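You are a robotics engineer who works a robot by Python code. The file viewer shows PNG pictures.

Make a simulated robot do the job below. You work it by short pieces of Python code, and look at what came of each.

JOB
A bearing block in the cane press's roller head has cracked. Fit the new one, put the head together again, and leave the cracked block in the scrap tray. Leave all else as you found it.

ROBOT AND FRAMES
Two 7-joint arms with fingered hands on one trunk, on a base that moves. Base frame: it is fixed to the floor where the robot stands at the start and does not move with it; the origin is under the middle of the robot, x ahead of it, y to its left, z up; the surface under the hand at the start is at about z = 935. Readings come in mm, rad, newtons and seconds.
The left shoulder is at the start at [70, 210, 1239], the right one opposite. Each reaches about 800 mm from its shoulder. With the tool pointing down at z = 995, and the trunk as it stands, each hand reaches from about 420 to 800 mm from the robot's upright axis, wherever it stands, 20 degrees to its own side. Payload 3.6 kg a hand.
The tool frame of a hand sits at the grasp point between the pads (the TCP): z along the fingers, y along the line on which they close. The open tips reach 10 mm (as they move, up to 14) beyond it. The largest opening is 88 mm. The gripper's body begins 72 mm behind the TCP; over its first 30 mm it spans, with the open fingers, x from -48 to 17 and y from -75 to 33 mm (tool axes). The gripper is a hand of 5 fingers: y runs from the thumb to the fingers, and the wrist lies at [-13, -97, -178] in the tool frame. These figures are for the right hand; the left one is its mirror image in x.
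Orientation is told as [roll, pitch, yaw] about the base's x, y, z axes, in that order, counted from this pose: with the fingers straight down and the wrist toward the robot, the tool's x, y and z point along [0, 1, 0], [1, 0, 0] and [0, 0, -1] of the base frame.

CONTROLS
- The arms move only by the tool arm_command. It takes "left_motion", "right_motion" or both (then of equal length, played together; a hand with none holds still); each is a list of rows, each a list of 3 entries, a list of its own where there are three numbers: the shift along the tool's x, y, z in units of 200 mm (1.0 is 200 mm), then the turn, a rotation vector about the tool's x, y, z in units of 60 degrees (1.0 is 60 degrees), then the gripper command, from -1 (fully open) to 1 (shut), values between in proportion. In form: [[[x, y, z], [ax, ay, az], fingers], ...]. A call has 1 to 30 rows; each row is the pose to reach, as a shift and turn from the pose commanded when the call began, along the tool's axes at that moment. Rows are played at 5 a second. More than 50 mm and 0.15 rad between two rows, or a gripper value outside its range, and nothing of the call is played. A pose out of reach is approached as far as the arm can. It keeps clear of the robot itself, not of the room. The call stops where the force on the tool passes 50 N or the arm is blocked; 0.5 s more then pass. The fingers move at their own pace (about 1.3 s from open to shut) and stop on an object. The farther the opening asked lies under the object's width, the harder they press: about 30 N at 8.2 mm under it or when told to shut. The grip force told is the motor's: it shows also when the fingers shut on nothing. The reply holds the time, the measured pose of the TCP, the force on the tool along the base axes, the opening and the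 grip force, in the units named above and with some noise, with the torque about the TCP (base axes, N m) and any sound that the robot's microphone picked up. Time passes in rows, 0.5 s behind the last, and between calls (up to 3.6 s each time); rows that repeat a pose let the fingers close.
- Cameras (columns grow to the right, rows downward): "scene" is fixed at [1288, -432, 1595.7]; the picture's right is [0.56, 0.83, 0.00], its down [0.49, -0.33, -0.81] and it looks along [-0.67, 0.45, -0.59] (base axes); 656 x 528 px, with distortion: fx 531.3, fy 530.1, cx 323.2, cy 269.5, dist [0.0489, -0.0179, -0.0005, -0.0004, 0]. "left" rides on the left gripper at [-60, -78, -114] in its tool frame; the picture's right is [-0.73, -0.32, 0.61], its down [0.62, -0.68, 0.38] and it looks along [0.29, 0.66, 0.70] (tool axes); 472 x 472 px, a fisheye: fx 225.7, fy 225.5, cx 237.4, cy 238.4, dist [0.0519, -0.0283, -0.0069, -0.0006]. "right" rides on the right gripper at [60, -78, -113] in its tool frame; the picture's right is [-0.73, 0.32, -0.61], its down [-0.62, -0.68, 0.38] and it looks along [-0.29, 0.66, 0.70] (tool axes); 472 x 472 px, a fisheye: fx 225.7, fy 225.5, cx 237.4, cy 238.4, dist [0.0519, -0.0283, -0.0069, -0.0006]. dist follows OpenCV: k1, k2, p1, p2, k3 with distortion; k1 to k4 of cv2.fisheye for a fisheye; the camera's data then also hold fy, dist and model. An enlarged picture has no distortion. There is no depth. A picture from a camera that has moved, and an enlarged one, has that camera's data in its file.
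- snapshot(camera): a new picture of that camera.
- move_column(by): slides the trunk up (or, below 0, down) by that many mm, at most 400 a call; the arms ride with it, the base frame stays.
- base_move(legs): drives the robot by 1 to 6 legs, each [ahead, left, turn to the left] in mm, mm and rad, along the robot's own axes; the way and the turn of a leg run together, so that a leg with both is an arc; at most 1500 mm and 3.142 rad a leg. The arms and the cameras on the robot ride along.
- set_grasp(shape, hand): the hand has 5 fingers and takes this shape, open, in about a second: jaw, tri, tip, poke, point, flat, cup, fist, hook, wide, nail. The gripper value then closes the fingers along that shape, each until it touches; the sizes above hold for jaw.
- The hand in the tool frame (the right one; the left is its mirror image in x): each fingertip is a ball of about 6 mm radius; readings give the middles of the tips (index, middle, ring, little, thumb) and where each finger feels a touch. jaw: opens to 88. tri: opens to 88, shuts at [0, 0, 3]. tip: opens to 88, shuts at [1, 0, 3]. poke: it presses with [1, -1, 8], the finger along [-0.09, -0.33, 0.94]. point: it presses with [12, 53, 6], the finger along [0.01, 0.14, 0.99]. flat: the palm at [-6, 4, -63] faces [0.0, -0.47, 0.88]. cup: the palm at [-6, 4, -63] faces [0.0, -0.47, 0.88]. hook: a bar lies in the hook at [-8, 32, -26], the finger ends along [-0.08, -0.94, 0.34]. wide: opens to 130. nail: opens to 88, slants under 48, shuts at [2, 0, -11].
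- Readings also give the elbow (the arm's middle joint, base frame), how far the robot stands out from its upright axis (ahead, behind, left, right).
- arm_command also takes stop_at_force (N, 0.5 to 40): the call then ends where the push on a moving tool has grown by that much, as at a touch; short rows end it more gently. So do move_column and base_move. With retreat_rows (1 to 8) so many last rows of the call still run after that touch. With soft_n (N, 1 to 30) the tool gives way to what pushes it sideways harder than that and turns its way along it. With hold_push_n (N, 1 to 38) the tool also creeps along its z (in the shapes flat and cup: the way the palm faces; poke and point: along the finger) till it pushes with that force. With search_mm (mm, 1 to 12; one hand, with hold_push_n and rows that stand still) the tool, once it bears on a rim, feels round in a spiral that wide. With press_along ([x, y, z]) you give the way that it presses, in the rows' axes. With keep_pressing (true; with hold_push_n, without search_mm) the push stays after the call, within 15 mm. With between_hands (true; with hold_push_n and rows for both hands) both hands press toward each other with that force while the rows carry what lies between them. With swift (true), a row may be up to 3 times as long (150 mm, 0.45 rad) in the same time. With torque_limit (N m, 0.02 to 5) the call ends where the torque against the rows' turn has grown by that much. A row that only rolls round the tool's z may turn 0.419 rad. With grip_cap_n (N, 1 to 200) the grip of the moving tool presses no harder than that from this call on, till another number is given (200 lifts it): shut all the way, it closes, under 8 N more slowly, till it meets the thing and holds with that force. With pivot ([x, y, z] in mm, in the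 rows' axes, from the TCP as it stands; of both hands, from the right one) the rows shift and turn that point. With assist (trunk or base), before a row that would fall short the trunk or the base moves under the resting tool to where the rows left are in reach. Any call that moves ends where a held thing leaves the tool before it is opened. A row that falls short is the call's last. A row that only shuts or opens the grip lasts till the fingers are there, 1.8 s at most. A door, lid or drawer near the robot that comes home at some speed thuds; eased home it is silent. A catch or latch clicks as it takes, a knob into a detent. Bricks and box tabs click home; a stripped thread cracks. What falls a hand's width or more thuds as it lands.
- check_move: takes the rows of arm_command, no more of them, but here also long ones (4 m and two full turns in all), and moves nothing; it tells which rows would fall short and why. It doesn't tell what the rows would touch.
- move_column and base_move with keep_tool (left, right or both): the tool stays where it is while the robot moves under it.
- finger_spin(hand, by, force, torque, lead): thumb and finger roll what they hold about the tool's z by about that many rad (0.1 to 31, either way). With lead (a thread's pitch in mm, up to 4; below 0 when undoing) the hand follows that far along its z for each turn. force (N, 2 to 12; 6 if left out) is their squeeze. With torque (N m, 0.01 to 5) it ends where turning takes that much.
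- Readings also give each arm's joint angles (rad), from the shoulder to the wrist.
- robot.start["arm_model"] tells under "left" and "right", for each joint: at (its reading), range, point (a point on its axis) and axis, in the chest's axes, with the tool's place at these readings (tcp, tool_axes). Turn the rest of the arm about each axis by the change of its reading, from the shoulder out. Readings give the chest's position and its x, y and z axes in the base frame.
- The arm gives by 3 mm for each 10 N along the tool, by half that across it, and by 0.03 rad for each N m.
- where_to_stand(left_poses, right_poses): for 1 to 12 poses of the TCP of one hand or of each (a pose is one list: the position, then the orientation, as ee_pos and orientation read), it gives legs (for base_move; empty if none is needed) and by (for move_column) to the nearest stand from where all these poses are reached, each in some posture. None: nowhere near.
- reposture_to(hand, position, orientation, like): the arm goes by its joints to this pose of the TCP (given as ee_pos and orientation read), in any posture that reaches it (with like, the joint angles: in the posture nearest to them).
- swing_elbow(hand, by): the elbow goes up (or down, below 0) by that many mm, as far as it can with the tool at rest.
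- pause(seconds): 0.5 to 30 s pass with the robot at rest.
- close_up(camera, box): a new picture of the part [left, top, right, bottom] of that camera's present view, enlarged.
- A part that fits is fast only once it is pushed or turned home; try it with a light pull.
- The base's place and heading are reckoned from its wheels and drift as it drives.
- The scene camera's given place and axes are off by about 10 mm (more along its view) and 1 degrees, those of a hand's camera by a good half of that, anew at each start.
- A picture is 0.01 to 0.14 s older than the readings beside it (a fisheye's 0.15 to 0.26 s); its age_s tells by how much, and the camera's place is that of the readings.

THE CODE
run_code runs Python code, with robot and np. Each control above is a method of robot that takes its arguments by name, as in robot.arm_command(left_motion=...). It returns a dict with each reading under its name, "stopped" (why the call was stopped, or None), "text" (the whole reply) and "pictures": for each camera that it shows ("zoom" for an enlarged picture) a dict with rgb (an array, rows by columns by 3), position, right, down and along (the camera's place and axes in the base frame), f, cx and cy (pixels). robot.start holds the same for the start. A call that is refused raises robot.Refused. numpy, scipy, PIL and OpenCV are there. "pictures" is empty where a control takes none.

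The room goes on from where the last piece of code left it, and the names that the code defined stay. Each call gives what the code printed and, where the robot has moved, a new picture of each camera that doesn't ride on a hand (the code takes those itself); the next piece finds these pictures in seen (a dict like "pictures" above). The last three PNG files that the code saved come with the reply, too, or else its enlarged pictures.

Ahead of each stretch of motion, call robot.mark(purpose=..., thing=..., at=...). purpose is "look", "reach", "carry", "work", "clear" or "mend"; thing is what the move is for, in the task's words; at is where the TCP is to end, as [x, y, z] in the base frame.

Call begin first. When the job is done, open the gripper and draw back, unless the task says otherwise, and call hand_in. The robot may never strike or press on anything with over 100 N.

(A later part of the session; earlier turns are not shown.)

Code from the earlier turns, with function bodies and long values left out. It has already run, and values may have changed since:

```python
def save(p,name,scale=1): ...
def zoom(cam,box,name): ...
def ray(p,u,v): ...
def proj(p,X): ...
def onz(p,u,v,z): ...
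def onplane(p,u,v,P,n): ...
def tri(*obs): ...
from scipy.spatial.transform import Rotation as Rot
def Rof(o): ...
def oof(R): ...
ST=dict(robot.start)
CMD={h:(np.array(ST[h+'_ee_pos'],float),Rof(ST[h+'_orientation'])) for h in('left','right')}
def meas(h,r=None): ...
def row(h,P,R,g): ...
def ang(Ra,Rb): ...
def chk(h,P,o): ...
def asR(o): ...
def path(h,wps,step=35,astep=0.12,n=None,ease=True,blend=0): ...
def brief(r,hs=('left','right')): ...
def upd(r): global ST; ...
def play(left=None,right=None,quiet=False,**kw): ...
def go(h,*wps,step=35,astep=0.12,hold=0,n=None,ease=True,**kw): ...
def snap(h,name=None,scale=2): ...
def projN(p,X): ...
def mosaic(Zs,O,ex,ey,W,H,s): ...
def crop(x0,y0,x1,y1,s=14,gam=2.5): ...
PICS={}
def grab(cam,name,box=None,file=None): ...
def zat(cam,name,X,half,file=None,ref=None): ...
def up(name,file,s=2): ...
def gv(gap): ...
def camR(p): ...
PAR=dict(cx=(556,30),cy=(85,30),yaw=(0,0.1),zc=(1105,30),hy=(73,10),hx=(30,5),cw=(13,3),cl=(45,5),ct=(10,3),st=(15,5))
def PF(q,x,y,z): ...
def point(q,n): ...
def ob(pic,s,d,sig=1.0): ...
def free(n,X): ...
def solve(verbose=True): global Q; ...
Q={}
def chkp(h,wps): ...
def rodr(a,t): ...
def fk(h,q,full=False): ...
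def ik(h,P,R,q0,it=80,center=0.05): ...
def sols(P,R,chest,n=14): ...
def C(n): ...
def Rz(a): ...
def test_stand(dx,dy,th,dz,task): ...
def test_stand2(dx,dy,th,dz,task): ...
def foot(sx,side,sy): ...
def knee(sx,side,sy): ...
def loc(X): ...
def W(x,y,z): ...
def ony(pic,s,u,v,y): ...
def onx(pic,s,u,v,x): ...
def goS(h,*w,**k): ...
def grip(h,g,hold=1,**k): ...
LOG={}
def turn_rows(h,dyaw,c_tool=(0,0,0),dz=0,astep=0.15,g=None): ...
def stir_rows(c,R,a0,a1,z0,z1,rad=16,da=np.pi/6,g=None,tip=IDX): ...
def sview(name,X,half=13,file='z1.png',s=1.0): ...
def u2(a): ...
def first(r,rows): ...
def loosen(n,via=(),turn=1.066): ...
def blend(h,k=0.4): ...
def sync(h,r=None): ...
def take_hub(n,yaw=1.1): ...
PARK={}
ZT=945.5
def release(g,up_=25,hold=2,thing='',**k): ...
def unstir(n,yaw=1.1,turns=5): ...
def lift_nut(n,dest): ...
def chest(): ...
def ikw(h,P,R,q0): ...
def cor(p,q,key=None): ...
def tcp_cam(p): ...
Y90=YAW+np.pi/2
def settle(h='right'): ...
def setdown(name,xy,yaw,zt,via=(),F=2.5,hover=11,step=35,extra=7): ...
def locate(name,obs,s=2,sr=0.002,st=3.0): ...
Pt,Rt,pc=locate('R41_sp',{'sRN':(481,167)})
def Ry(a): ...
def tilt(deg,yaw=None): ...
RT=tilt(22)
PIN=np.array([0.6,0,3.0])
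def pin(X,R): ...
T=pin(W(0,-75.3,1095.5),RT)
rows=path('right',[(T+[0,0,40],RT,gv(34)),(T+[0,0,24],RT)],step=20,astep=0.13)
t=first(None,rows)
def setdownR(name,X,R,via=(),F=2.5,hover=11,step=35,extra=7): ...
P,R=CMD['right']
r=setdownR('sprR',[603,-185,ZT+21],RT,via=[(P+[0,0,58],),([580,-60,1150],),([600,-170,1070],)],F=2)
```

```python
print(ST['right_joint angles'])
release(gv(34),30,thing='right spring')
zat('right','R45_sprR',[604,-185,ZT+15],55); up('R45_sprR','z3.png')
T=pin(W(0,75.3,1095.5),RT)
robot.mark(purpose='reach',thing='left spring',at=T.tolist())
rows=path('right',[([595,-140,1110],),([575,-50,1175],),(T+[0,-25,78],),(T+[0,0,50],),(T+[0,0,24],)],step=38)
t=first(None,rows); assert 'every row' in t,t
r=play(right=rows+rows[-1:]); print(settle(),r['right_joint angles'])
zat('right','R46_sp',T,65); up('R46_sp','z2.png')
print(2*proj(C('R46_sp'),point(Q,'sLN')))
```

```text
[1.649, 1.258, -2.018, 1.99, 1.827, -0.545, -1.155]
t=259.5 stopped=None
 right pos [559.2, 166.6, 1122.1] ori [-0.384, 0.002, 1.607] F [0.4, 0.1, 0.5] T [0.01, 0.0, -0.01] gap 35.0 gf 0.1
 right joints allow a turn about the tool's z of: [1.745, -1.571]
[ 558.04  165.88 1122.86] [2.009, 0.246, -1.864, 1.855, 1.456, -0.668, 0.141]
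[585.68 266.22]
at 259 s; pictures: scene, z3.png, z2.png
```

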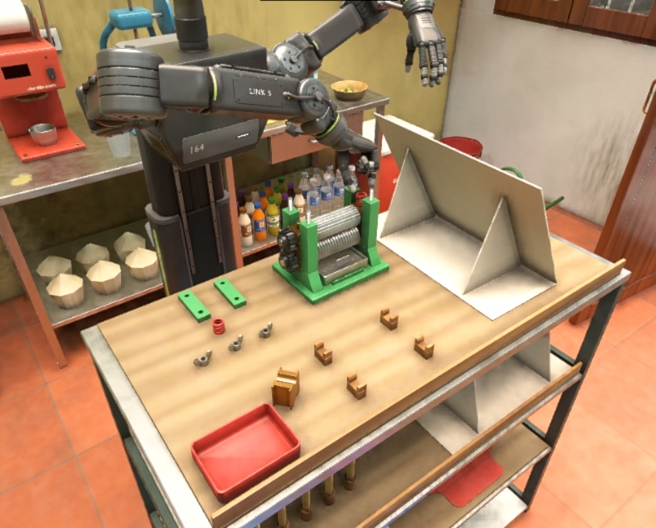

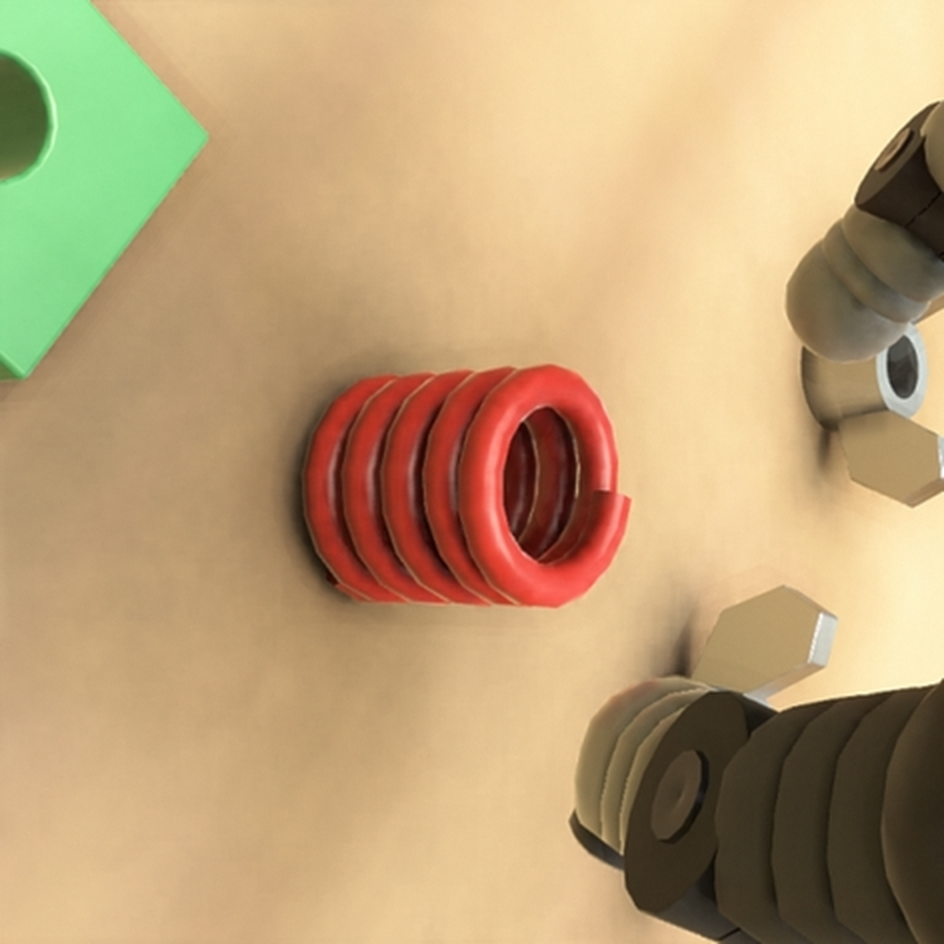

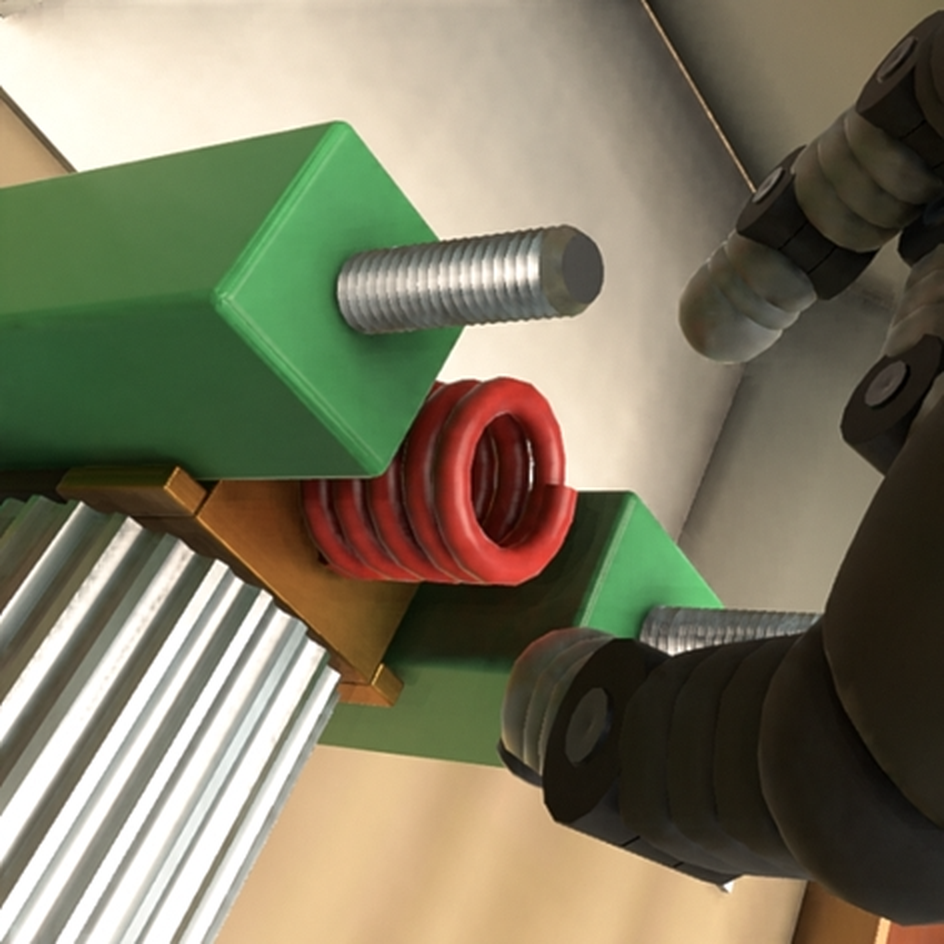

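```python
ob('R46_sp',2,{'sLN':(582,268)})
r=go('right',(T,RT),step=10,stop_at_force=3); assert not r['stopped']
r=grip('right',1,hold=2,grip_cap_n=6)
t=r['right_touch']; assert t[0] and t[4] and t[0][1]-t[4][1]>18 and abs(t[0][0]+t[4][0])/2<3.5
LOG['sprL']=dict(meas=meas('right'),cmd=CMD['right'],touch=ST.get('right_touch'))
zat('right','R47_sp',T,65)
robot.mark(purpose='carry',thing='left spring',at=[603,-120,965])
P,R=CMD['right']
r=go('right',(P+[0,0,18],),step=4,ease=False,stop_at_force=4); assert not r['stopped'] and r['right_touch'][0] and r['right_touch'][4]
zat('right','R48_sp',meas('right')[0],65); up('R48_sp','z1.png')
r=setdownR('sprL',[603,-118,ZT+19],RT,via=[(P+[0,0,60],),([575,100,1170],),([600,-50,1160],),([603,-110,1080],)],F=2)
assert r['stopped']
release(gv(34),30,thing='left spring')
zat('right','R49_sprL',[604,-118,ZT+15],55); up('R49_sprL','z3.png')
T=pin(W(0,-75.2,1084.5),RT)
robot.mark(purpose='reach',thing='right top block',at=T.tolist())
rows=path('right',[([595,-100,1100],),([575,-40,1160],None,gv(30)),(T+[0,-3,62],None,gv(26)),(T+[0,0,30],)],step=38)
t=first(None,rows); assert 'every row' in t,t
r=play(right=rows+rows[-1:]); print(settle(),r['right_joint angles'])
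zat('right','R50_tb',T,65); up('R50_tb','z2.png')
print(2*proj(C('R50_tb'),point(Q,'sRN')))
```

```text
t=261.0 stopped=None
 right pos [558.9, 168.1, 1098.4] ori [-0.384, 0.004, 1.607] F [-0.6, -0.5, -0.6] T [0.0, 0.01, -0.01] gap 35.0 gf 0.0
 right joints allow a turn about the tool's z of: [1.745, -1.571]
t=263.1 stopped=None
 right pos [559.3, 167.9, 1098.5] ori [-0.384, 0.002, 1.607] F [0.4, 0.7, 1.0] T [-0.01, 0.01, 0.02] gap 17.4 gf 6.0
 left_mean force: [0.03, -0.22, 0.0]
 right_mean force: [0.05, -0.01, 0.21]
 right_touch: [[1.0, 10.5, 3.2], None, None, None, [1.3, -11.0, 2.6]]
 right joints allow a turn about the tool's z of: [1.745, -1.571]
t=264.7 stopped=None
 right pos [561.3, 167.2, 1116.5] ori [-0.382, 0.003, 1.606] F [-0.4, -0.3, -0.5] T [0.04, 0.0, -0.01] gap 16.9 gf 6.5
 right_touch: [[2.2, 11.1, 2.3], None, None, None, [1.3, -9.7, 1.8]]
 right joints allow a turn about the tool's z of: [1.745, -1.571]
t=269.3 stopped=None
 right pos [602.5, -118.8, 974.7] ori [-0.381, 0.001, 1.609] F [0.2, 0.0, -0.1] T [0.04, -0.05, 0.01] gap 18.6 gf 5.4
 right_touch: [[1.2, 10.9, 2.4], None, None, None, [1.1, -9.9, 1.8]]
 right joints allow a turn about the tool's z of: [0.175, -3.491]
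t=271.0 stopped=stopped in row 6 (right hand): the force on the tool changed by as much as was asked; the commanded pose now lies on the row's line, as far along as the tool got
 right pos [602.4, -117.1, 963.6] ori [-0.387, -0.006, 1.599] F [-0.1, 0.2, 0.4] T [0.01, 0.02, 0.03] gap 18.7 gf 6.2
 right_touch: [[0.9, 12.5, 3.2], None, None, None, [-0.1, -9.9, 1.8]]
 right joints allow a turn about the tool's z of: [0.0, -3.491]
 stopped in row 6 (right hand): the force on the tool changed by as much as was asked; the commanded pose now lies on the row's line, as far along as the tool got
cam tcp [ 602.91 -118.77  964.12]
t=276.5 stopped=None
 right pos [566.2, 17.0, 1116.7] ori [-0.387, -0.005, 1.599] F [-0.8, 0.4, 0.8] T [-0.02, 0.0, 0.03] gap 25.1 gf 0.2
 right joints allow a turn about the tool's z of: [2.793, -2.793]
[ 565.08   15.99 1117.36] [1.958, 0.761, -1.847, 2.161, 1.489, -0.721, -0.127]
[682.27 253.84]
at 277 s; pictures: scene, z1.png, z3.png, z2.png
```

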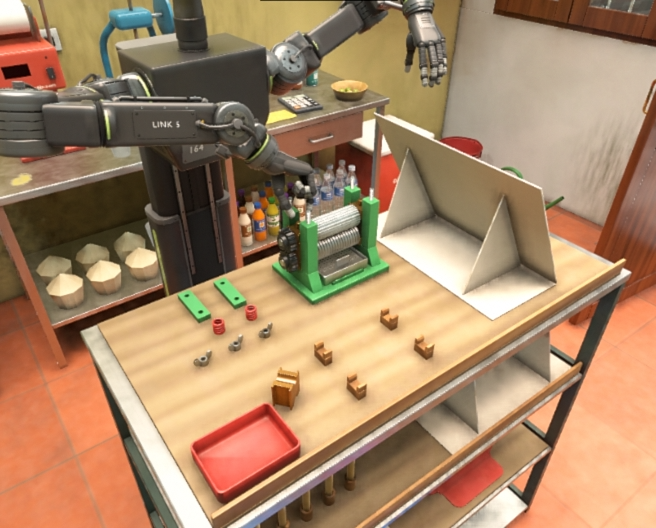

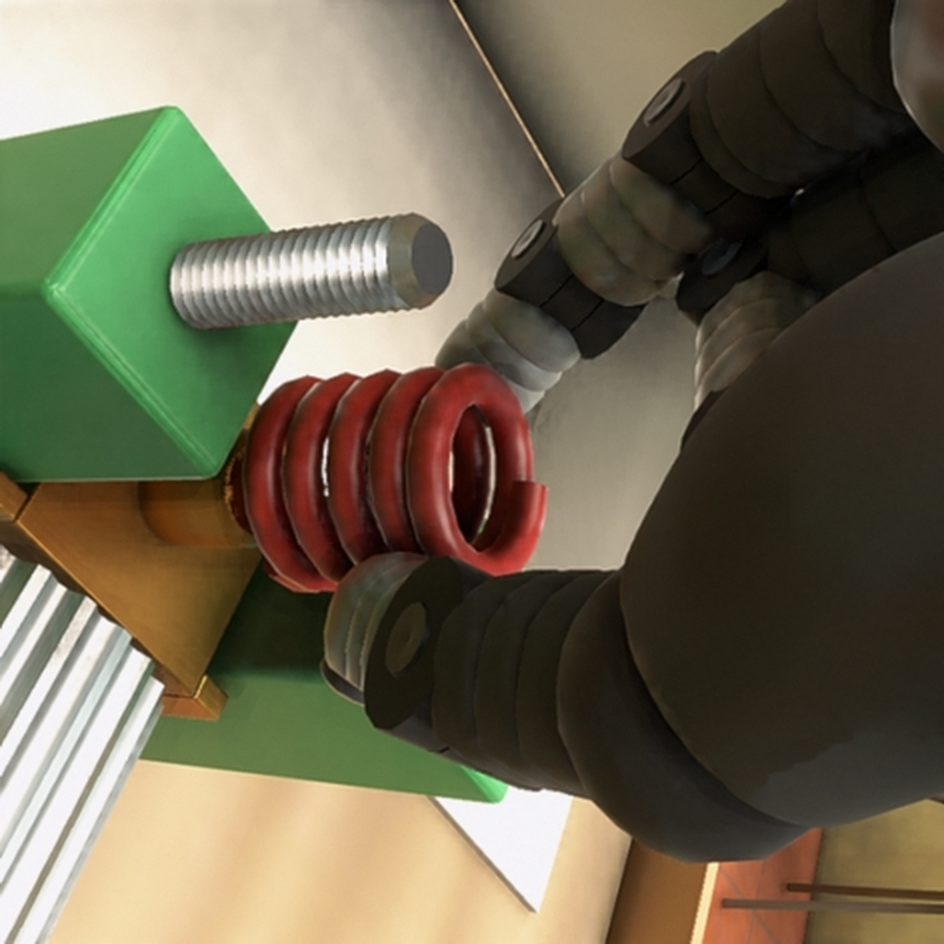

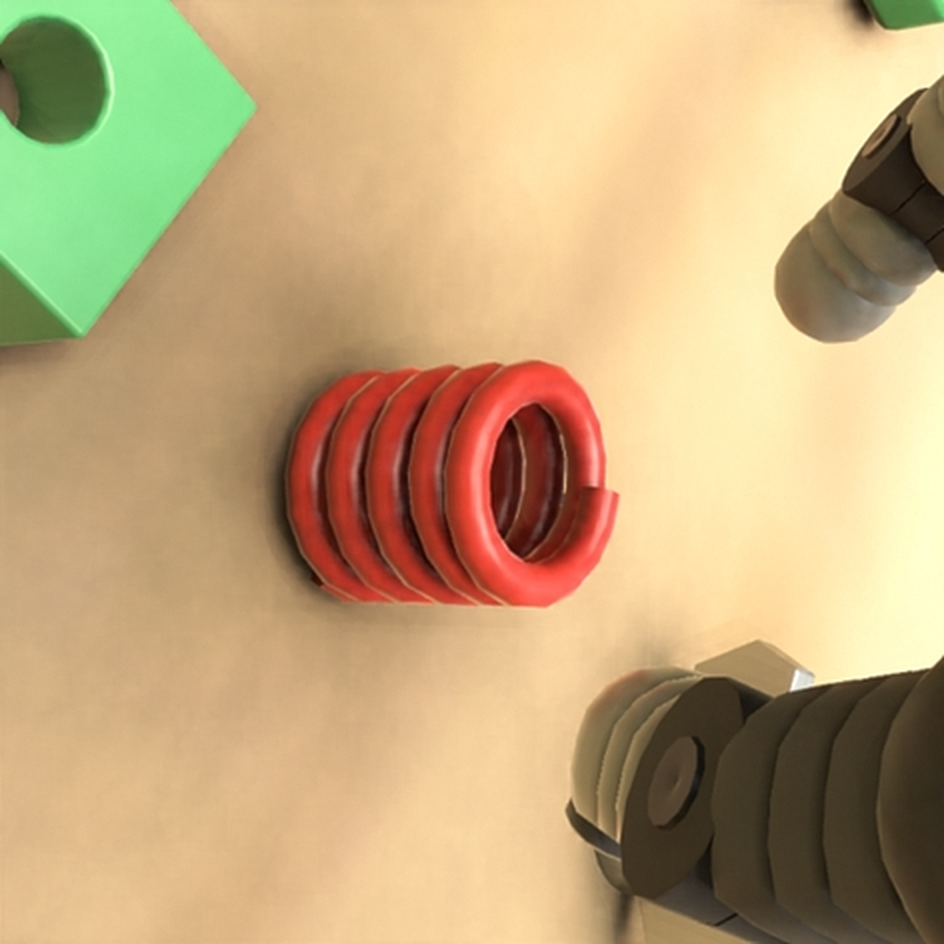

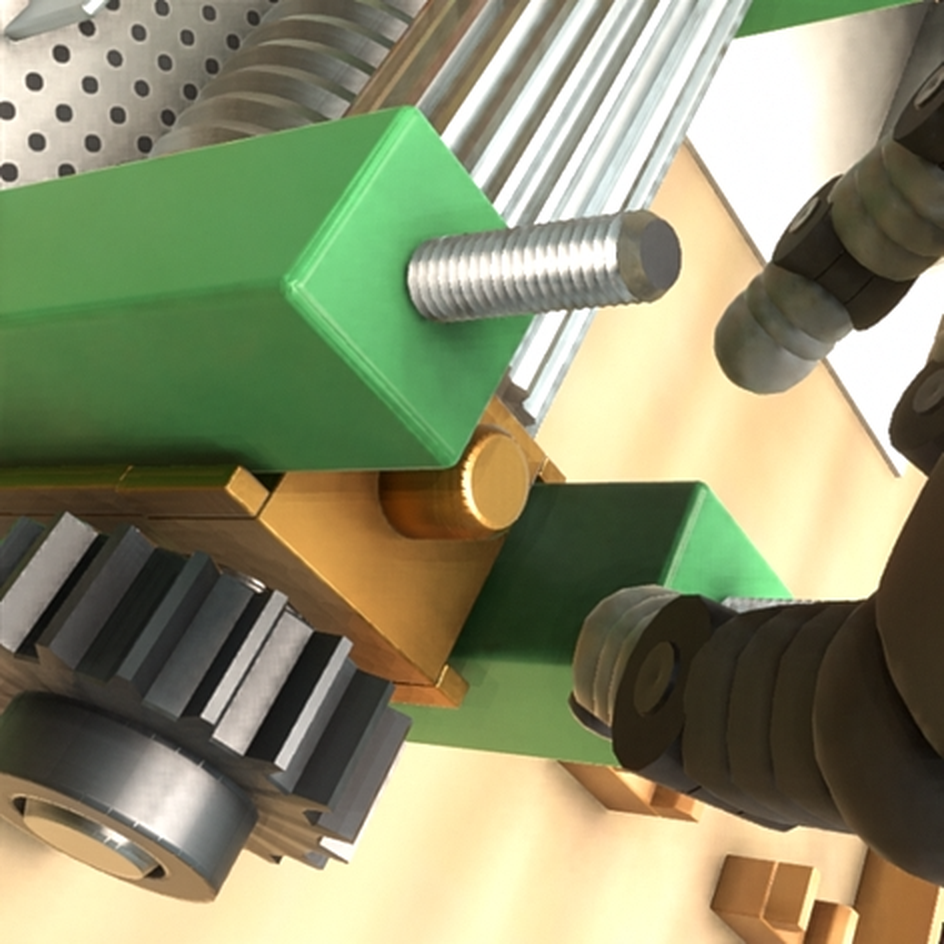

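```python
ob('R48_sp',2,{'sLN':(432,259)}); ob('R43_sp',2,{'sRN':(454,254)}); ob('R50_tb',2,{'sRN':(660,256)})
PAR.update(zt=(1078,4),bx=(20.8,1),by=(16.2,1))
def fl(sx,side,sy,z='zt'): return lambda q: PF(q,sx*q['bx'],side*q['hy']+sy*q['by'],q[z])
ob('R50_tb',2,[(fl(-1,-1,-1),(227,485)),(fl(1,-1,-1),(458,707))])
ob('R41_sp',2,[(fl(-1,-1,-1),(210,416)),(fl(1,-1,-1),(356,727))])
ob('R46_sp',2,[(fl(-1,1,-1),(165,487)),(fl(1,1,-1),(391,706))])
ob('R37_cap',2,[(fl(-1,1,-1),(145,550)),(fl(1,1,-1),(391,708))])
ob('R33_cap',2,[(fl(-1,-1,-1),(184,547)),(fl(1,-1,-1),(422,702))])
solve()
Pt,Rt,pc=locate('R50_tb',[('sRN',(660,256)),(fl(-1,-1,-1),(227,485)),(fl(1,-1,-1),(458,707))]); print(Pt,CMD['right'][0])
PICS['R50c_tb']=pc
def onyP(p,u,v,y,s=2): return loc(onplane(p,(u+.5)/s-.5,(v+.5)/s-.5,W(0,y,0),Rz(Q['yaw'])[:,1]))
def onxP(p,u,v,x,s=2): return loc(onplane(p,(u+.5)/s-.5,(v+.5)/s-.5,W(x,0,0),Rz(Q['yaw'])[:,0]))
def onzP(p,u,v,z,s=2): return loc(onz(p,(u+.5)/s-.5,(v+.5)/s-.5,z))
print('peg top',onxP(pc,499,479,0),onyP(pc,499,479,-75.2),'peg side',onzP(pc,440,539,1083),'roller end',onxP(pc,513,385,0))
```

```text
{'cx': '563.2±0.4', 'cy': '91.5±0.4', 'yaw': '0.035±0.002', 'zc': '1114.3±0.8', 'hy': '75.1±0.1', 'hx': '30.0±0.1', 'cw': '12.7±0.0', 'cl': '44.7±0.1', 'ct': '11.4±0.1', 'st': '14.4±0.1', 'dx': '-0.261±0.570', 'dy': '0.352±0.858', 'dth': '0.002±0.002', 'fx': '59.2±0.3', 'px': '42.1±0.3', 'pw': '11.3±0.1', 'zb': '960.1±1.0', 'zk': '996.0±1.0', 'ox': '0.503±0.491', 'oy': '0.471±0.435', 'oz': '0.146±0.399', 'zt': '1077.3±0.8', 'bx': '20.7±0.1', 'by': '15.8±0.2'}
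scene [  8.72  -6.81 -20.36] [-0.14  0.4   0.1 ]
left [-5.88 -3.   -3.76] [-0.31  0.07 -0.55]
right [ 0.43 -2.66  3.56] [ 0.33 -0.01  0.36]
  res L2_face cL-+ [-2.3  -1.33]
  res L2_face cL-+b [ 2.81 -0.06]
  res S_tips  [-3.85 -3.93]
  res R4_nut sRN [1.16 2.1 ]
  res R7_nut cR-+b [0.4  3.37]
  res R18_nut sRF [ 0.8  -2.13]
  res R18_nut cR++ [-0.64  2.26]
  res R33_cap sRF [0.44 2.89]
R50_tb shift [0.99 0.97 0.98] rot [-0.1  -0.16  0.64] res [ 0.1 -0.1 -0.4  0.8  0.3 -0.8]
[ 566.07   16.96 1118.34] [ 565.43   16.48 1117.25]
peg top [  -0.   -75.1 1089.4] [  -0.1  -75.2 1089.5] peg side [   2.   -81.5 1083. ] roller end [  -0.   -61.8 1084.2]
at 277 s; pictures: none, as the robot has not moved
```

```python
YAW=Q['yaw']; ZC=Q['zc']
CMD['right']=(Pt,CMD['right'][1])
T=pin(W(0,-75.6,1085.3),RT)
r=go('right',(T+[0,0,14],RT,gv(15)),step=8,hold=2,grip_cap_n=10); print(settle(),r['right_fingertips'])
r=go('right',(T,RT),step=4,stop_at_force=3)
r=grip('right',1,hold=2,grip_cap_n=10); print(r['right_fingertips'])
LOG['tbR']=dict(meas=meas('right'),cmd=CMD['right'],touch=ST.get('right_touch'))
zat('right','R51_tb',T,65); up('R51_tb','z2.png'); sview('S_g',T+[0,0,22],28)
```

```text
t=278.6 stopped=None
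 right pos [563.3, 15.9, 1101.4] ori [-0.381, 0.005, 1.61] F [0.2, 0.5, 0.4] T [0.04, 0.01, -0.02] gap 14.5 gf 0.1
 left_mean force: [0.04, -0.09, -0.15]
 right_mean force: [-0.02, -0.07, -0.01]
 right joints allow a turn about the tool's z of: [2.618, -2.967]
[ 564.16   14.95 1101.11] [[-0.3, 13.4, 2.7], [-6.1, -3.6, -40.4], [-21.2, -6.2, -46.0], [-31.6, -7.5, -52.6], [0.5, -13.7, 2.0]]
t=280.0 stopped=None
 right pos [566.9, 16.9, 1088.9] ori [-0.381, 0.003, 1.61] F [0.9, -1.0, 1.2] T [0.02, -0.02, -0.01] gap 14.5 gf 0.0
 right_touch: [[2.5, 17.2, 6.8], None, None, None, None]
 right joints allow a turn about the tool's z of: [2.443, -2.967]
t=281.4 stopped=None
 right pos [567.1, 16.4, 1088.7] ori [-0.381, 0.003, 1.61] F [3.1, 0.6, 1.9] T [0.06, -0.06, -0.02] gap 7.6 gf 10.1
 left_mean force: [0.04, -0.15, 0.15]
 right_mean force: [1.19, 0.21, 1.14]
 right_touch: [[3.1, 6.8, 5.4], None, None, None, [1.6, -6.0, 1.1]]
 right joints allow a turn about the tool's z of: [2.443, -2.967]
[[2.6, 8.8, 3.2], [-7.0, -3.2, -45.9], [-21.3, -5.4, -51.0], [-30.2, -6.0, -57.5], [0.5, -10.1, 1.2]]
at 281 s; pictures: scene, z2.png, z1.png
```

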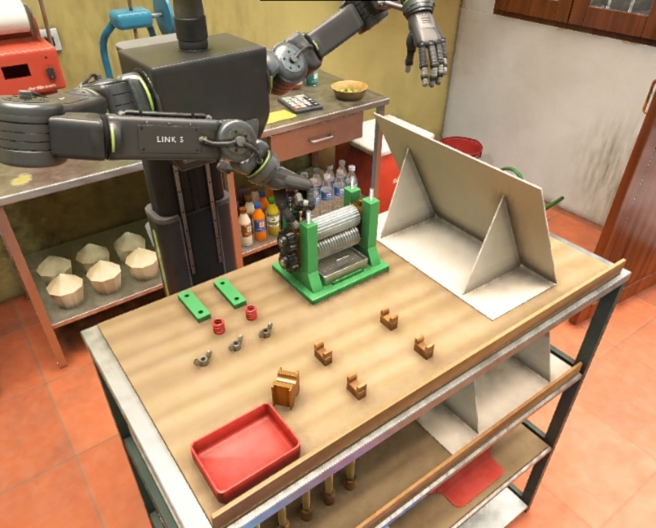

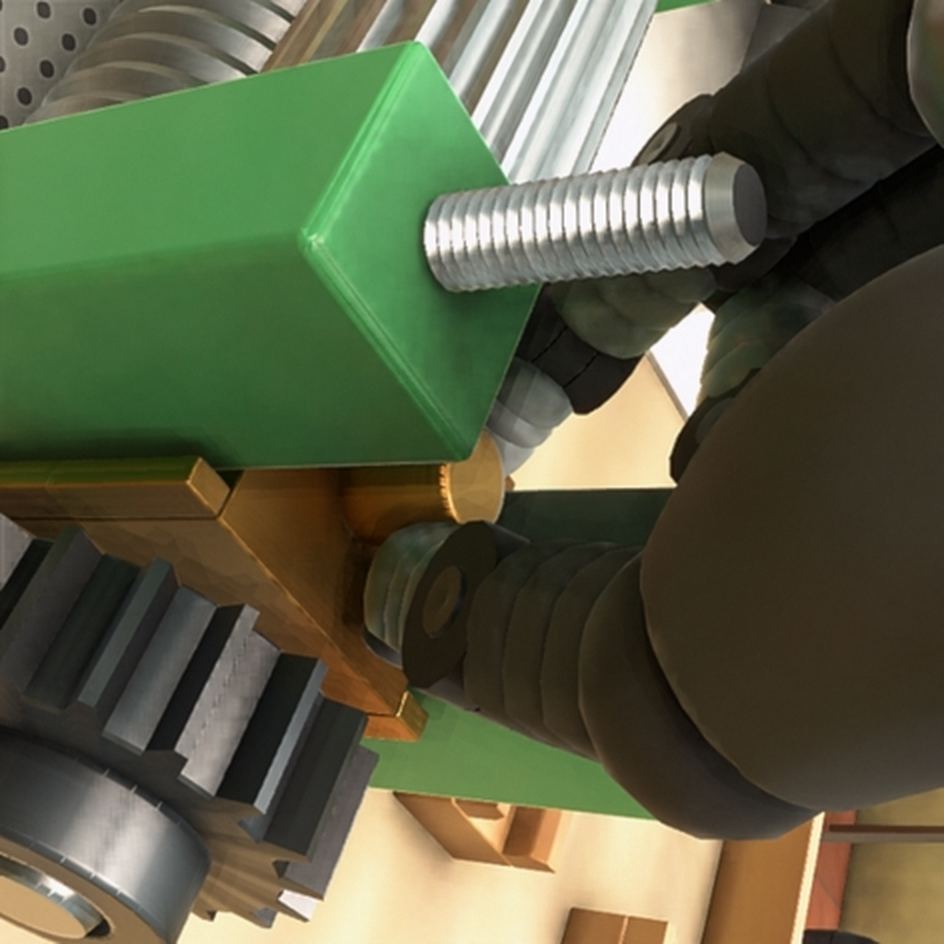

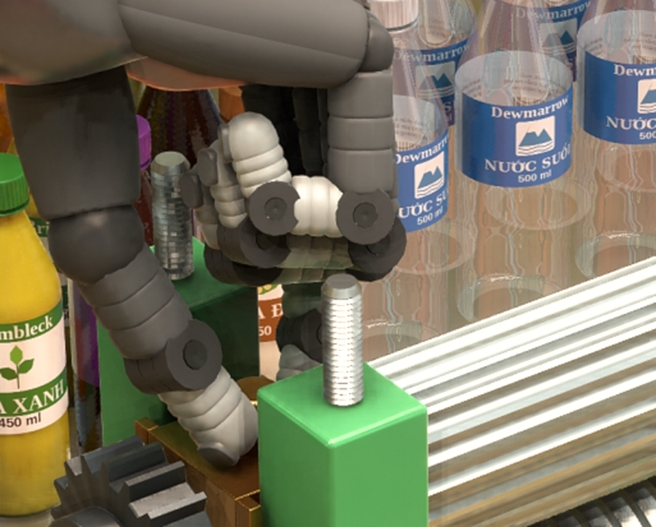

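```python
robot.mark(purpose='carry',thing='right top block',at=[600,-262,974])
P,R=CMD['right']
r=go('right',(P+[0,0,26],),step=4,ease=False,stop_at_force=6); print(r['right_fingertips'])
zat('right','R52_tb',meas('right')[0],65); up('R52_tb','z2.png'); sview('S_g',T+[0,0,22],28)
```

```text
t=283.8 stopped=stopped in row 7 (right hand): the force on the tool changed by as much as was asked; the commanded pose now lies on the row's line, as far along as the tool got
 right pos [567.4, 16.1, 1111.5] ori [-0.381, 0.005, 1.61] F [3.6, -0.2, -1.4] T [0.05, -0.02, 0.01] gap 7.3 gf 10.3
 right_touch: [[1.7, 5.4, 3.5], None, None, None, [3.5, -5.7, 2.4]]
 right joints allow a turn about the tool's z of: [2.793, -2.967]
 stopped in row 7 (right hand): the force on the tool changed by as much as was asked; the commanded pose now lies on the row's line, as far along as the tool got
[[1.5, 9.1, 3.1], [-7.1, -2.1, -50.4], [-21.4, -4.0, -55.1], [-31.1, -4.6, -58.7], [1.0, -9.1, 2.4]]
at 284 s; pictures: scene, z2.png, z1.png
```

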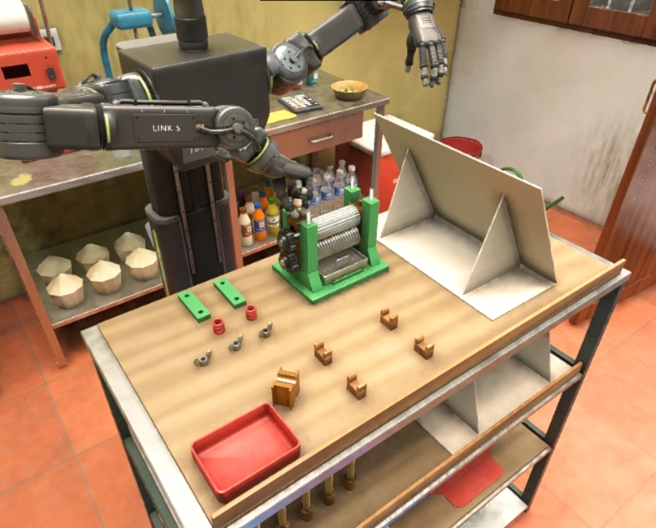

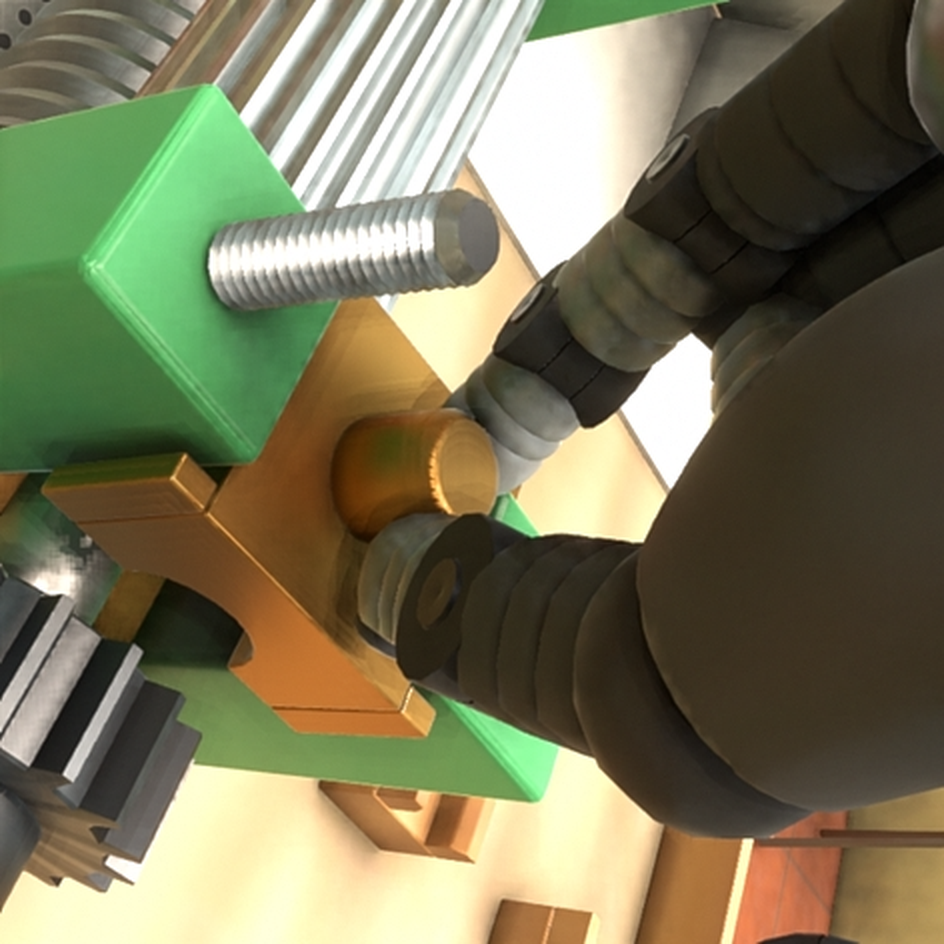

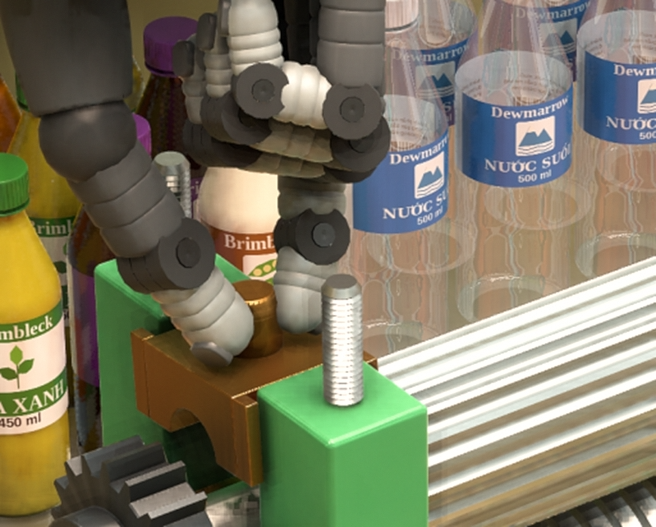

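```python
P,R=CMD['right']; print(P)
r=go('right',(P+[1.0,0,2],),(P+[1.0,0,27],),step=3.5,ease=False,stop_at_force=7,hold=2); print(r['right_fingertips'])
zat('right','R53_tb',meas('right')[0],65); up('R53_tb','z2.png'); sview('S_g',T+[0,0,32],28)
```

```text
[ 566.71   16.13 1112.08]
t=285.2 stopped=stopped in row 5 (right hand): the held thing left the tool; the commanded pose is now the measured one
 right pos [566.8, 15.9, 1120.5] ori [-0.379, 0.005, 1.61] F [-0.7, 0.5, 0.9] T [-0.04, 0.04, -0.05] gap 0.1 gf 3.6
 right joints allow a turn about the tool's z of: [2.793, -2.793]
 stopped in row 5 (right hand): the held thing left the tool; the commanded pose is now the measured one
[[0.7, 5.1, 2.3], [-7.0, -3.6, -38.9], [-21.1, -5.9, -45.5], [-30.5, -7.8, -51.9], [0.2, -6.1, 2.8]]
at 285 s; pictures: scene, z2.png, z1.png
```

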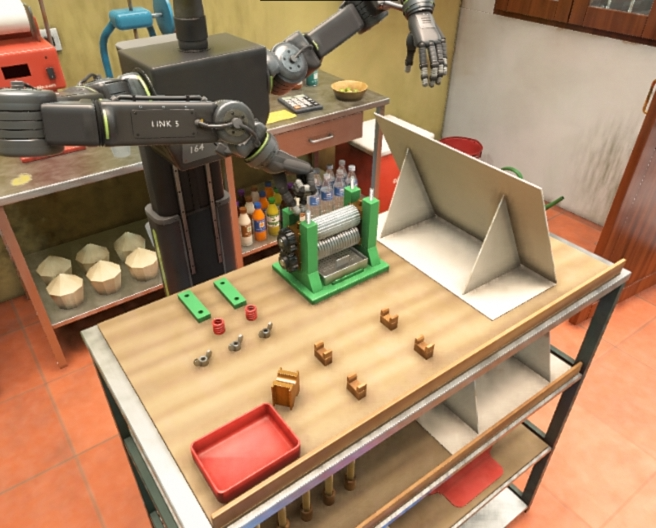

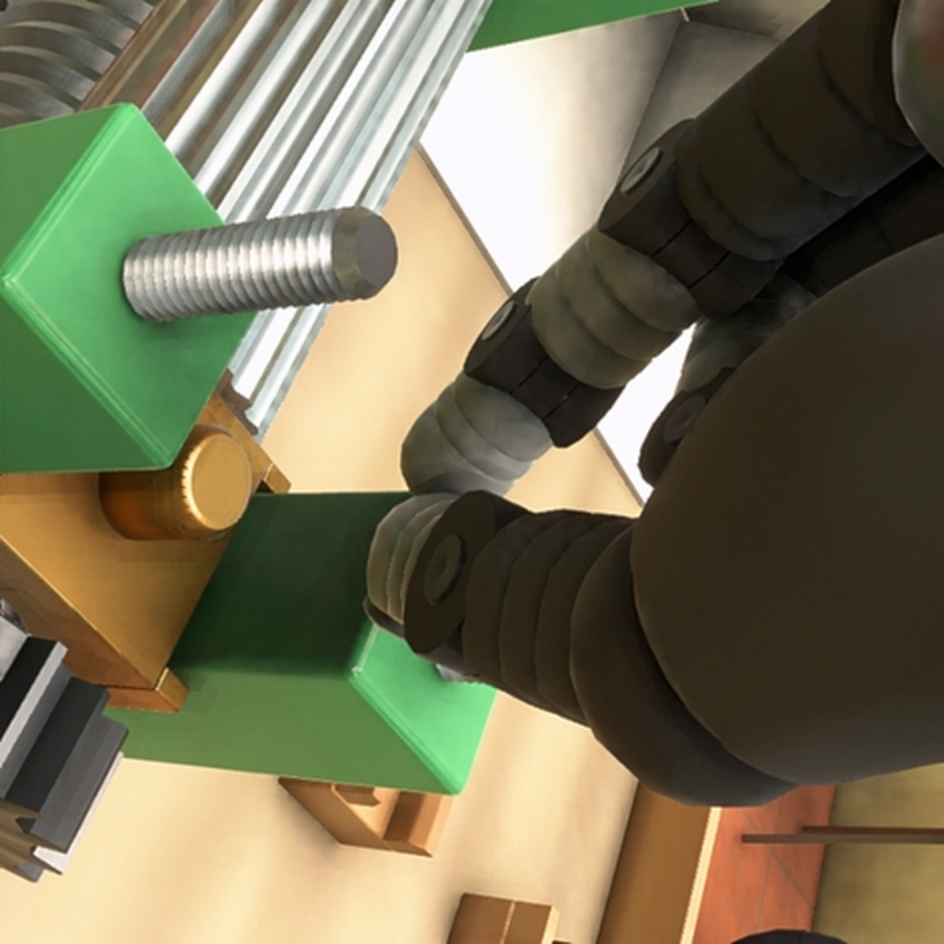

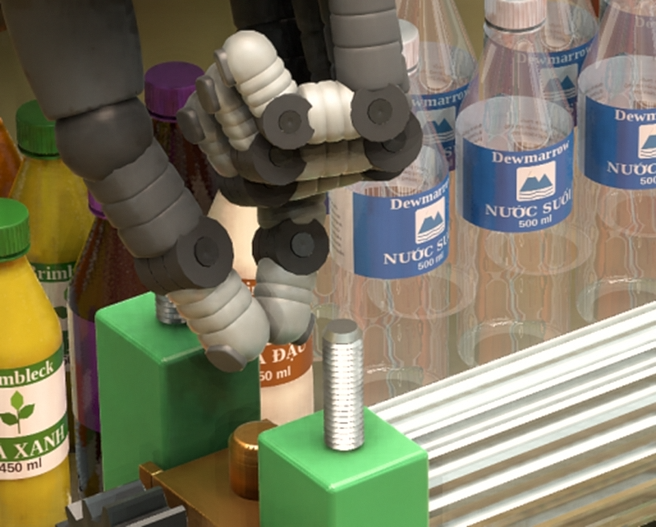

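```python
def intool(X,P,R): return (R.T@(np.array(X)-P)).round(2)
Pt,Rt,pc=locate('R51_tb',[('sRN',(750,208)),(fl(-1,-1,-1),(187,478)),(fl(1,-1,-1),(419,741))]); print(Pt,LOG['tbR']['meas'][0])
print('peg top in press frame',onzP(pc,476,476,1089.5),'axis at 1085.3 in tool',intool(W(0,-75.1,1085.3),Pt,Rt))
Pt,Rt,pc=locate('R42_sp',[('sRN',(627,241)),(fl(-1,-1,-1),(112,491)),(fl(1,-1,-1),(338,735))]); print(Pt,LOG['sprR']['meas'][0],intool(W(0,-75.1,1095.5),Pt,Rt))
# fingertip check: ray through the index ball's centre, against the read tip
for n,uv,tip in [('R50_tb',(765,345),None),('R46_sp',(727,312),None),('R41_sp',(738,219),[0.2,23.3,2.9]),('R33_cap',(685,203),[6.2,27.9,3.3]),('R33_cap',(764,269),[-6.7,28.2,2.6]),('R53_tb',(457,455),[0.7,5.1,2.3]),('R37_cap',(607,202),[6.5,28.3,3.2]),('R37_cap',(695,267),[-7,28.3,3.])]:
    p=cor(PICS[n],Q); Pc,Rc=tcp_cam(PICS[n]); X=onplane(p,uv[0]/2,uv[1]/2,Pc+Rc@[0,0,3.1],Rc[:,2]); print(n,intool(X,Pc,Rc),tip)
Pt,Rt,pc=locate('R53_tb',[('sRN',(377,252)),(fl(1,-1,-1),(179,711))]); print(Pt,CMD['right'][0]); print('peg now',onzP(pc,219,480,1089.5))
```

```text
R51_tb shift [1.02 0.13 0.29] rot [-1.33 -1.92  0.83] res [-0.5 -1.4  0.6  2.2  0.1 -0.6]
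[ 567.5    16.05 1088.4 ] [ 567.1   16.4 1088.7]
peg top in press frame [  -0.5  -75.1 1089.5] axis at 1085.3 in tool [2.71 0.45 2.24]
R42_sp shift [ 0.87  0.39 -0.35] rot [-0.34 -0.89  0.66] res [-0.2 -0.4 -0.2  0.9  0.6 -0.5]
[ 564.46   15.44 1097.81] [ 563.2   15.5 1098.9] [-0.41  0.96  2.65]
R50_tb [-0.75 18.07  3.1 ] None
R46_sp [-1.14 22.53  3.1 ] None
R41_sp [-0.81 23.47  3.1 ] [0.2, 23.3, 2.9]
R33_cap [ 5.53 28.02  3.1 ] [6.2, 27.9, 3.3]
R33_cap [-8.1  27.97  3.1 ] [-6.7, 28.2, 2.6]
R53_tb [0.42 5.73 3.1 ] [0.7, 5.1, 2.3]
R37_cap [ 6.05 27.77  3.1 ] [6.5, 28.3, 3.2]
R37_cap [-8.52 28.79  3.1 ] [-7, 28.3, 3.0]
R53_tb shift [-0.14 -0.06  1.03] rot [-0.08 -0.38  0.03] res [-0.2 -0.1  0.3  0.2]
[ 566.16   14.09 1121.48] [ 566.8   15.9 1120.5]
peg now [  -0.4  -75.2 1089.5]
at 285 s; pictures: none, as the robot has not moved
```

```python
PIN=np.array([0.0,0,3.0])
robot.mark(purpose='mend',thing='right top block',at=T.tolist())
CMD['right']=(Pt,CMD['right'][1])
T=pin(W(-0.4,-75.6,1085.3),RT)+[-0.5,0,0]
r=go('right',(T+[0,0,22],RT,gv(15)),(T+[0,0,12],),step=6,hold=1,grip_cap_n=14,quiet=True)
r=go('right',(T,RT),step=4,stop_at_force=3,hold=1)
zat('right','R54_tb',T,65); up('R54_tb','z2.png'); print(tcp_cam(PICS['R54_tb'])[0],T)
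```

```text
t=288.4 stopped=stopped in row 5 (right hand): the force on the tool changed by as much as was asked; the commanded pose now lies on the row's line, as far along as the tool got
 right pos [564.5, 17.6, 1089.0] ori [-0.386, -0.004, 1.61] F [-0.1, -1.0, 0.1] T [0.04, 0.0, -0.02] gap 13.0 gf 0.0
 right_touch: [[3.8, 17.2, 6.5], None, None, None, None]
 right joints allow a turn about the tool's z of: [1.047, -3.142]
 stopped in row 5 (right hand): the force on the tool changed by as much as was asked; the commanded pose now lies on the row's line, as far along as the tool got
[ 565.12   16.12 1087.98] [ 563.8    15.88 1088.08]
at 288 s; pictures: scene, z2.png
```

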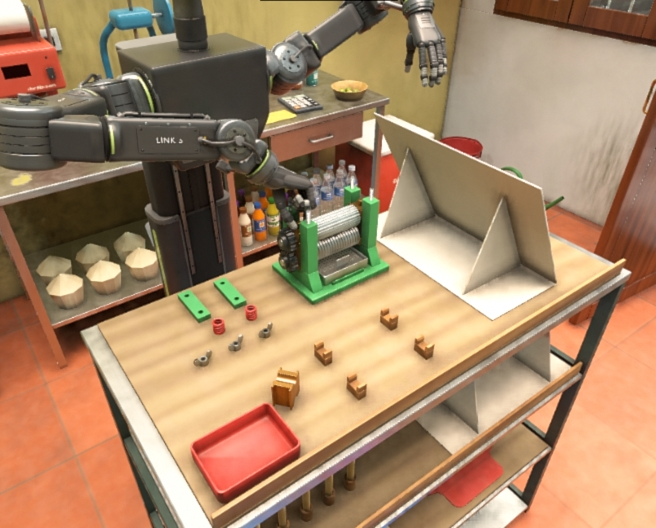

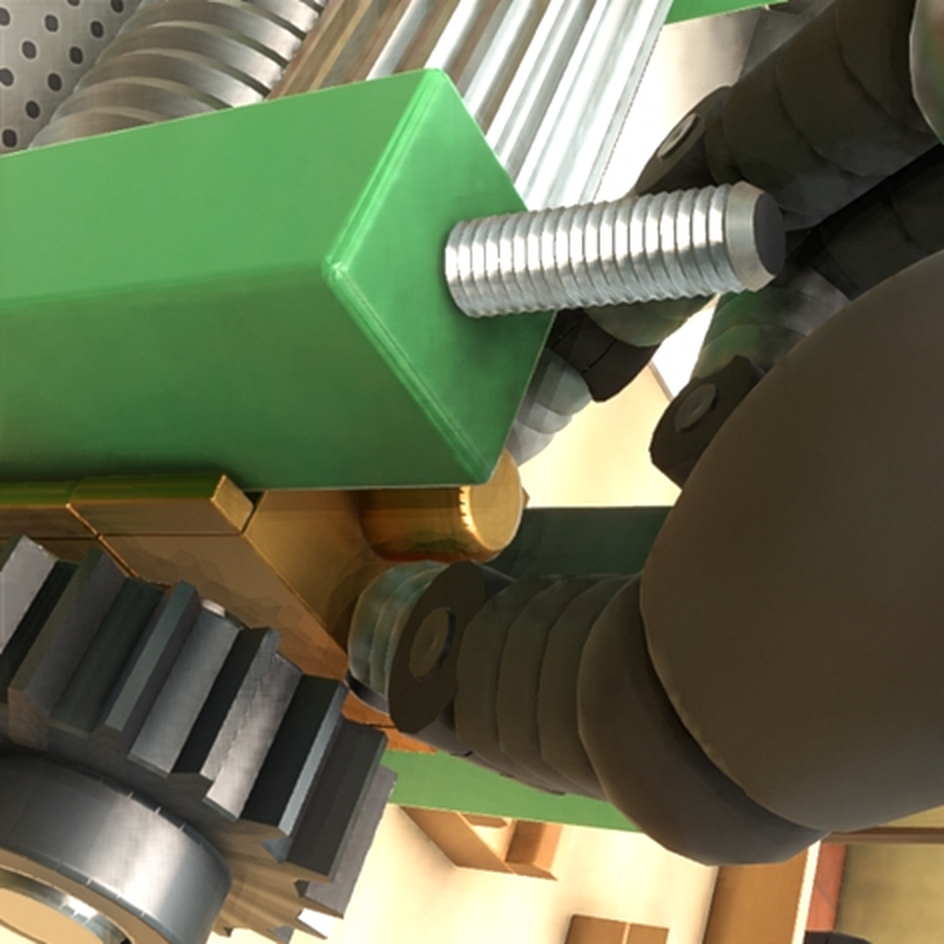

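```python
Pt,Rt,pc=locate('R54_tb',[('sRN',(768,231))]); print(Pt)
X=onz(pc,496/2,499/2,1089.5); print('peg top',loc(X),'axis in tool',intool(np.r_[X[:2],1085.3],Pt,Rt), 'pinch point z',(Pt+Rt@PIN))
```

```text
R54_tb shift [-0.11  0.19  0.19] rot [-0.  0. -0.] res [ 0. -0.]
[ 565.01   16.31 1088.17]
peg top [   0.6  -75.  1089.5] axis in tool [-0.19  0.22  3.17] pinch point z [ 566.14   16.36 1085.39]
at 288 s; pictures: none, as the robot has not moved
```

```python
r=grip('right',1,hold=2,grip_cap_n=14); print(r['right_fingertips'])
LOG['tbR']=dict(meas=meas('right'),cmd=CMD['right'],touch=ST.get('right_touch'))
zat('right','R55_tb',T,65); up('R55_tb','z1.png')
robot.mark(purpose='carry',thing='right top block',at=[600,-262,974])
P,R=CMD['right']
r=go('right',(P+[0,0,30],),step=4,ease=False,stop_at_force=7,hold=2); print(r['right_fingertips'])
zat('right','R56_tb',meas('right')[0],65); up('R56_tb','z2.png'); sview('S_g',T+[0,0,22],28,file='z3.png')
```

```text
t=290.1 stopped=None
 right pos [564.7, 18.2, 1088.0] ori [-0.386, -0.004, 1.61] F [2.0, 0.0, 0.2] T [0.02, -0.04, -0.01] gap 4.9 gf 14.3
 left_mean force: [-0.15, -0.01, 0.13]
 right_mean force: [1.13, -0.68, 0.61]
 right_touch: [[0.6, 5.3, 4.0], None, None, None, [0.6, -6.3, 2.0]]
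 right joints allow a turn about the tool's z of: [1.047, -3.142]
[[1.0, 9.1, 4.0], [-7.5, -3.4, -48.0], [-21.2, -5.7, -53.2], [-31.4, -5.9, -58.5], [-0.4, -8.9, 2.3]]
t=292.4 stopped=None
 right pos [565.8, 17.7, 1120.3] ori [-0.386, -0.004, 1.61] F [0.5, -0.2, -1.1] T [-0.01, -0.03, 0.0] gap 5.0 gf 14.0
 left_mean force: [0.11, 0.0, -0.19]
 right_mean force: [0.83, -0.22, -2.07]
 right_touch: [[1.1, 6.3, 2.9], None, None, None, [1.1, -5.1, 2.3]]
 right joints allow a turn about the tool's z of: [2.793, -2.793]
[[1.0, 9.1, 4.0], [-6.2, -1.5, -48.9], [-20.9, -4.5, -54.7], [-31.0, -4.9, -59.2], [-0.4, -8.9, 2.3]]
at 292 s; pictures: scene, z1.png, z2.png, z3.png
```

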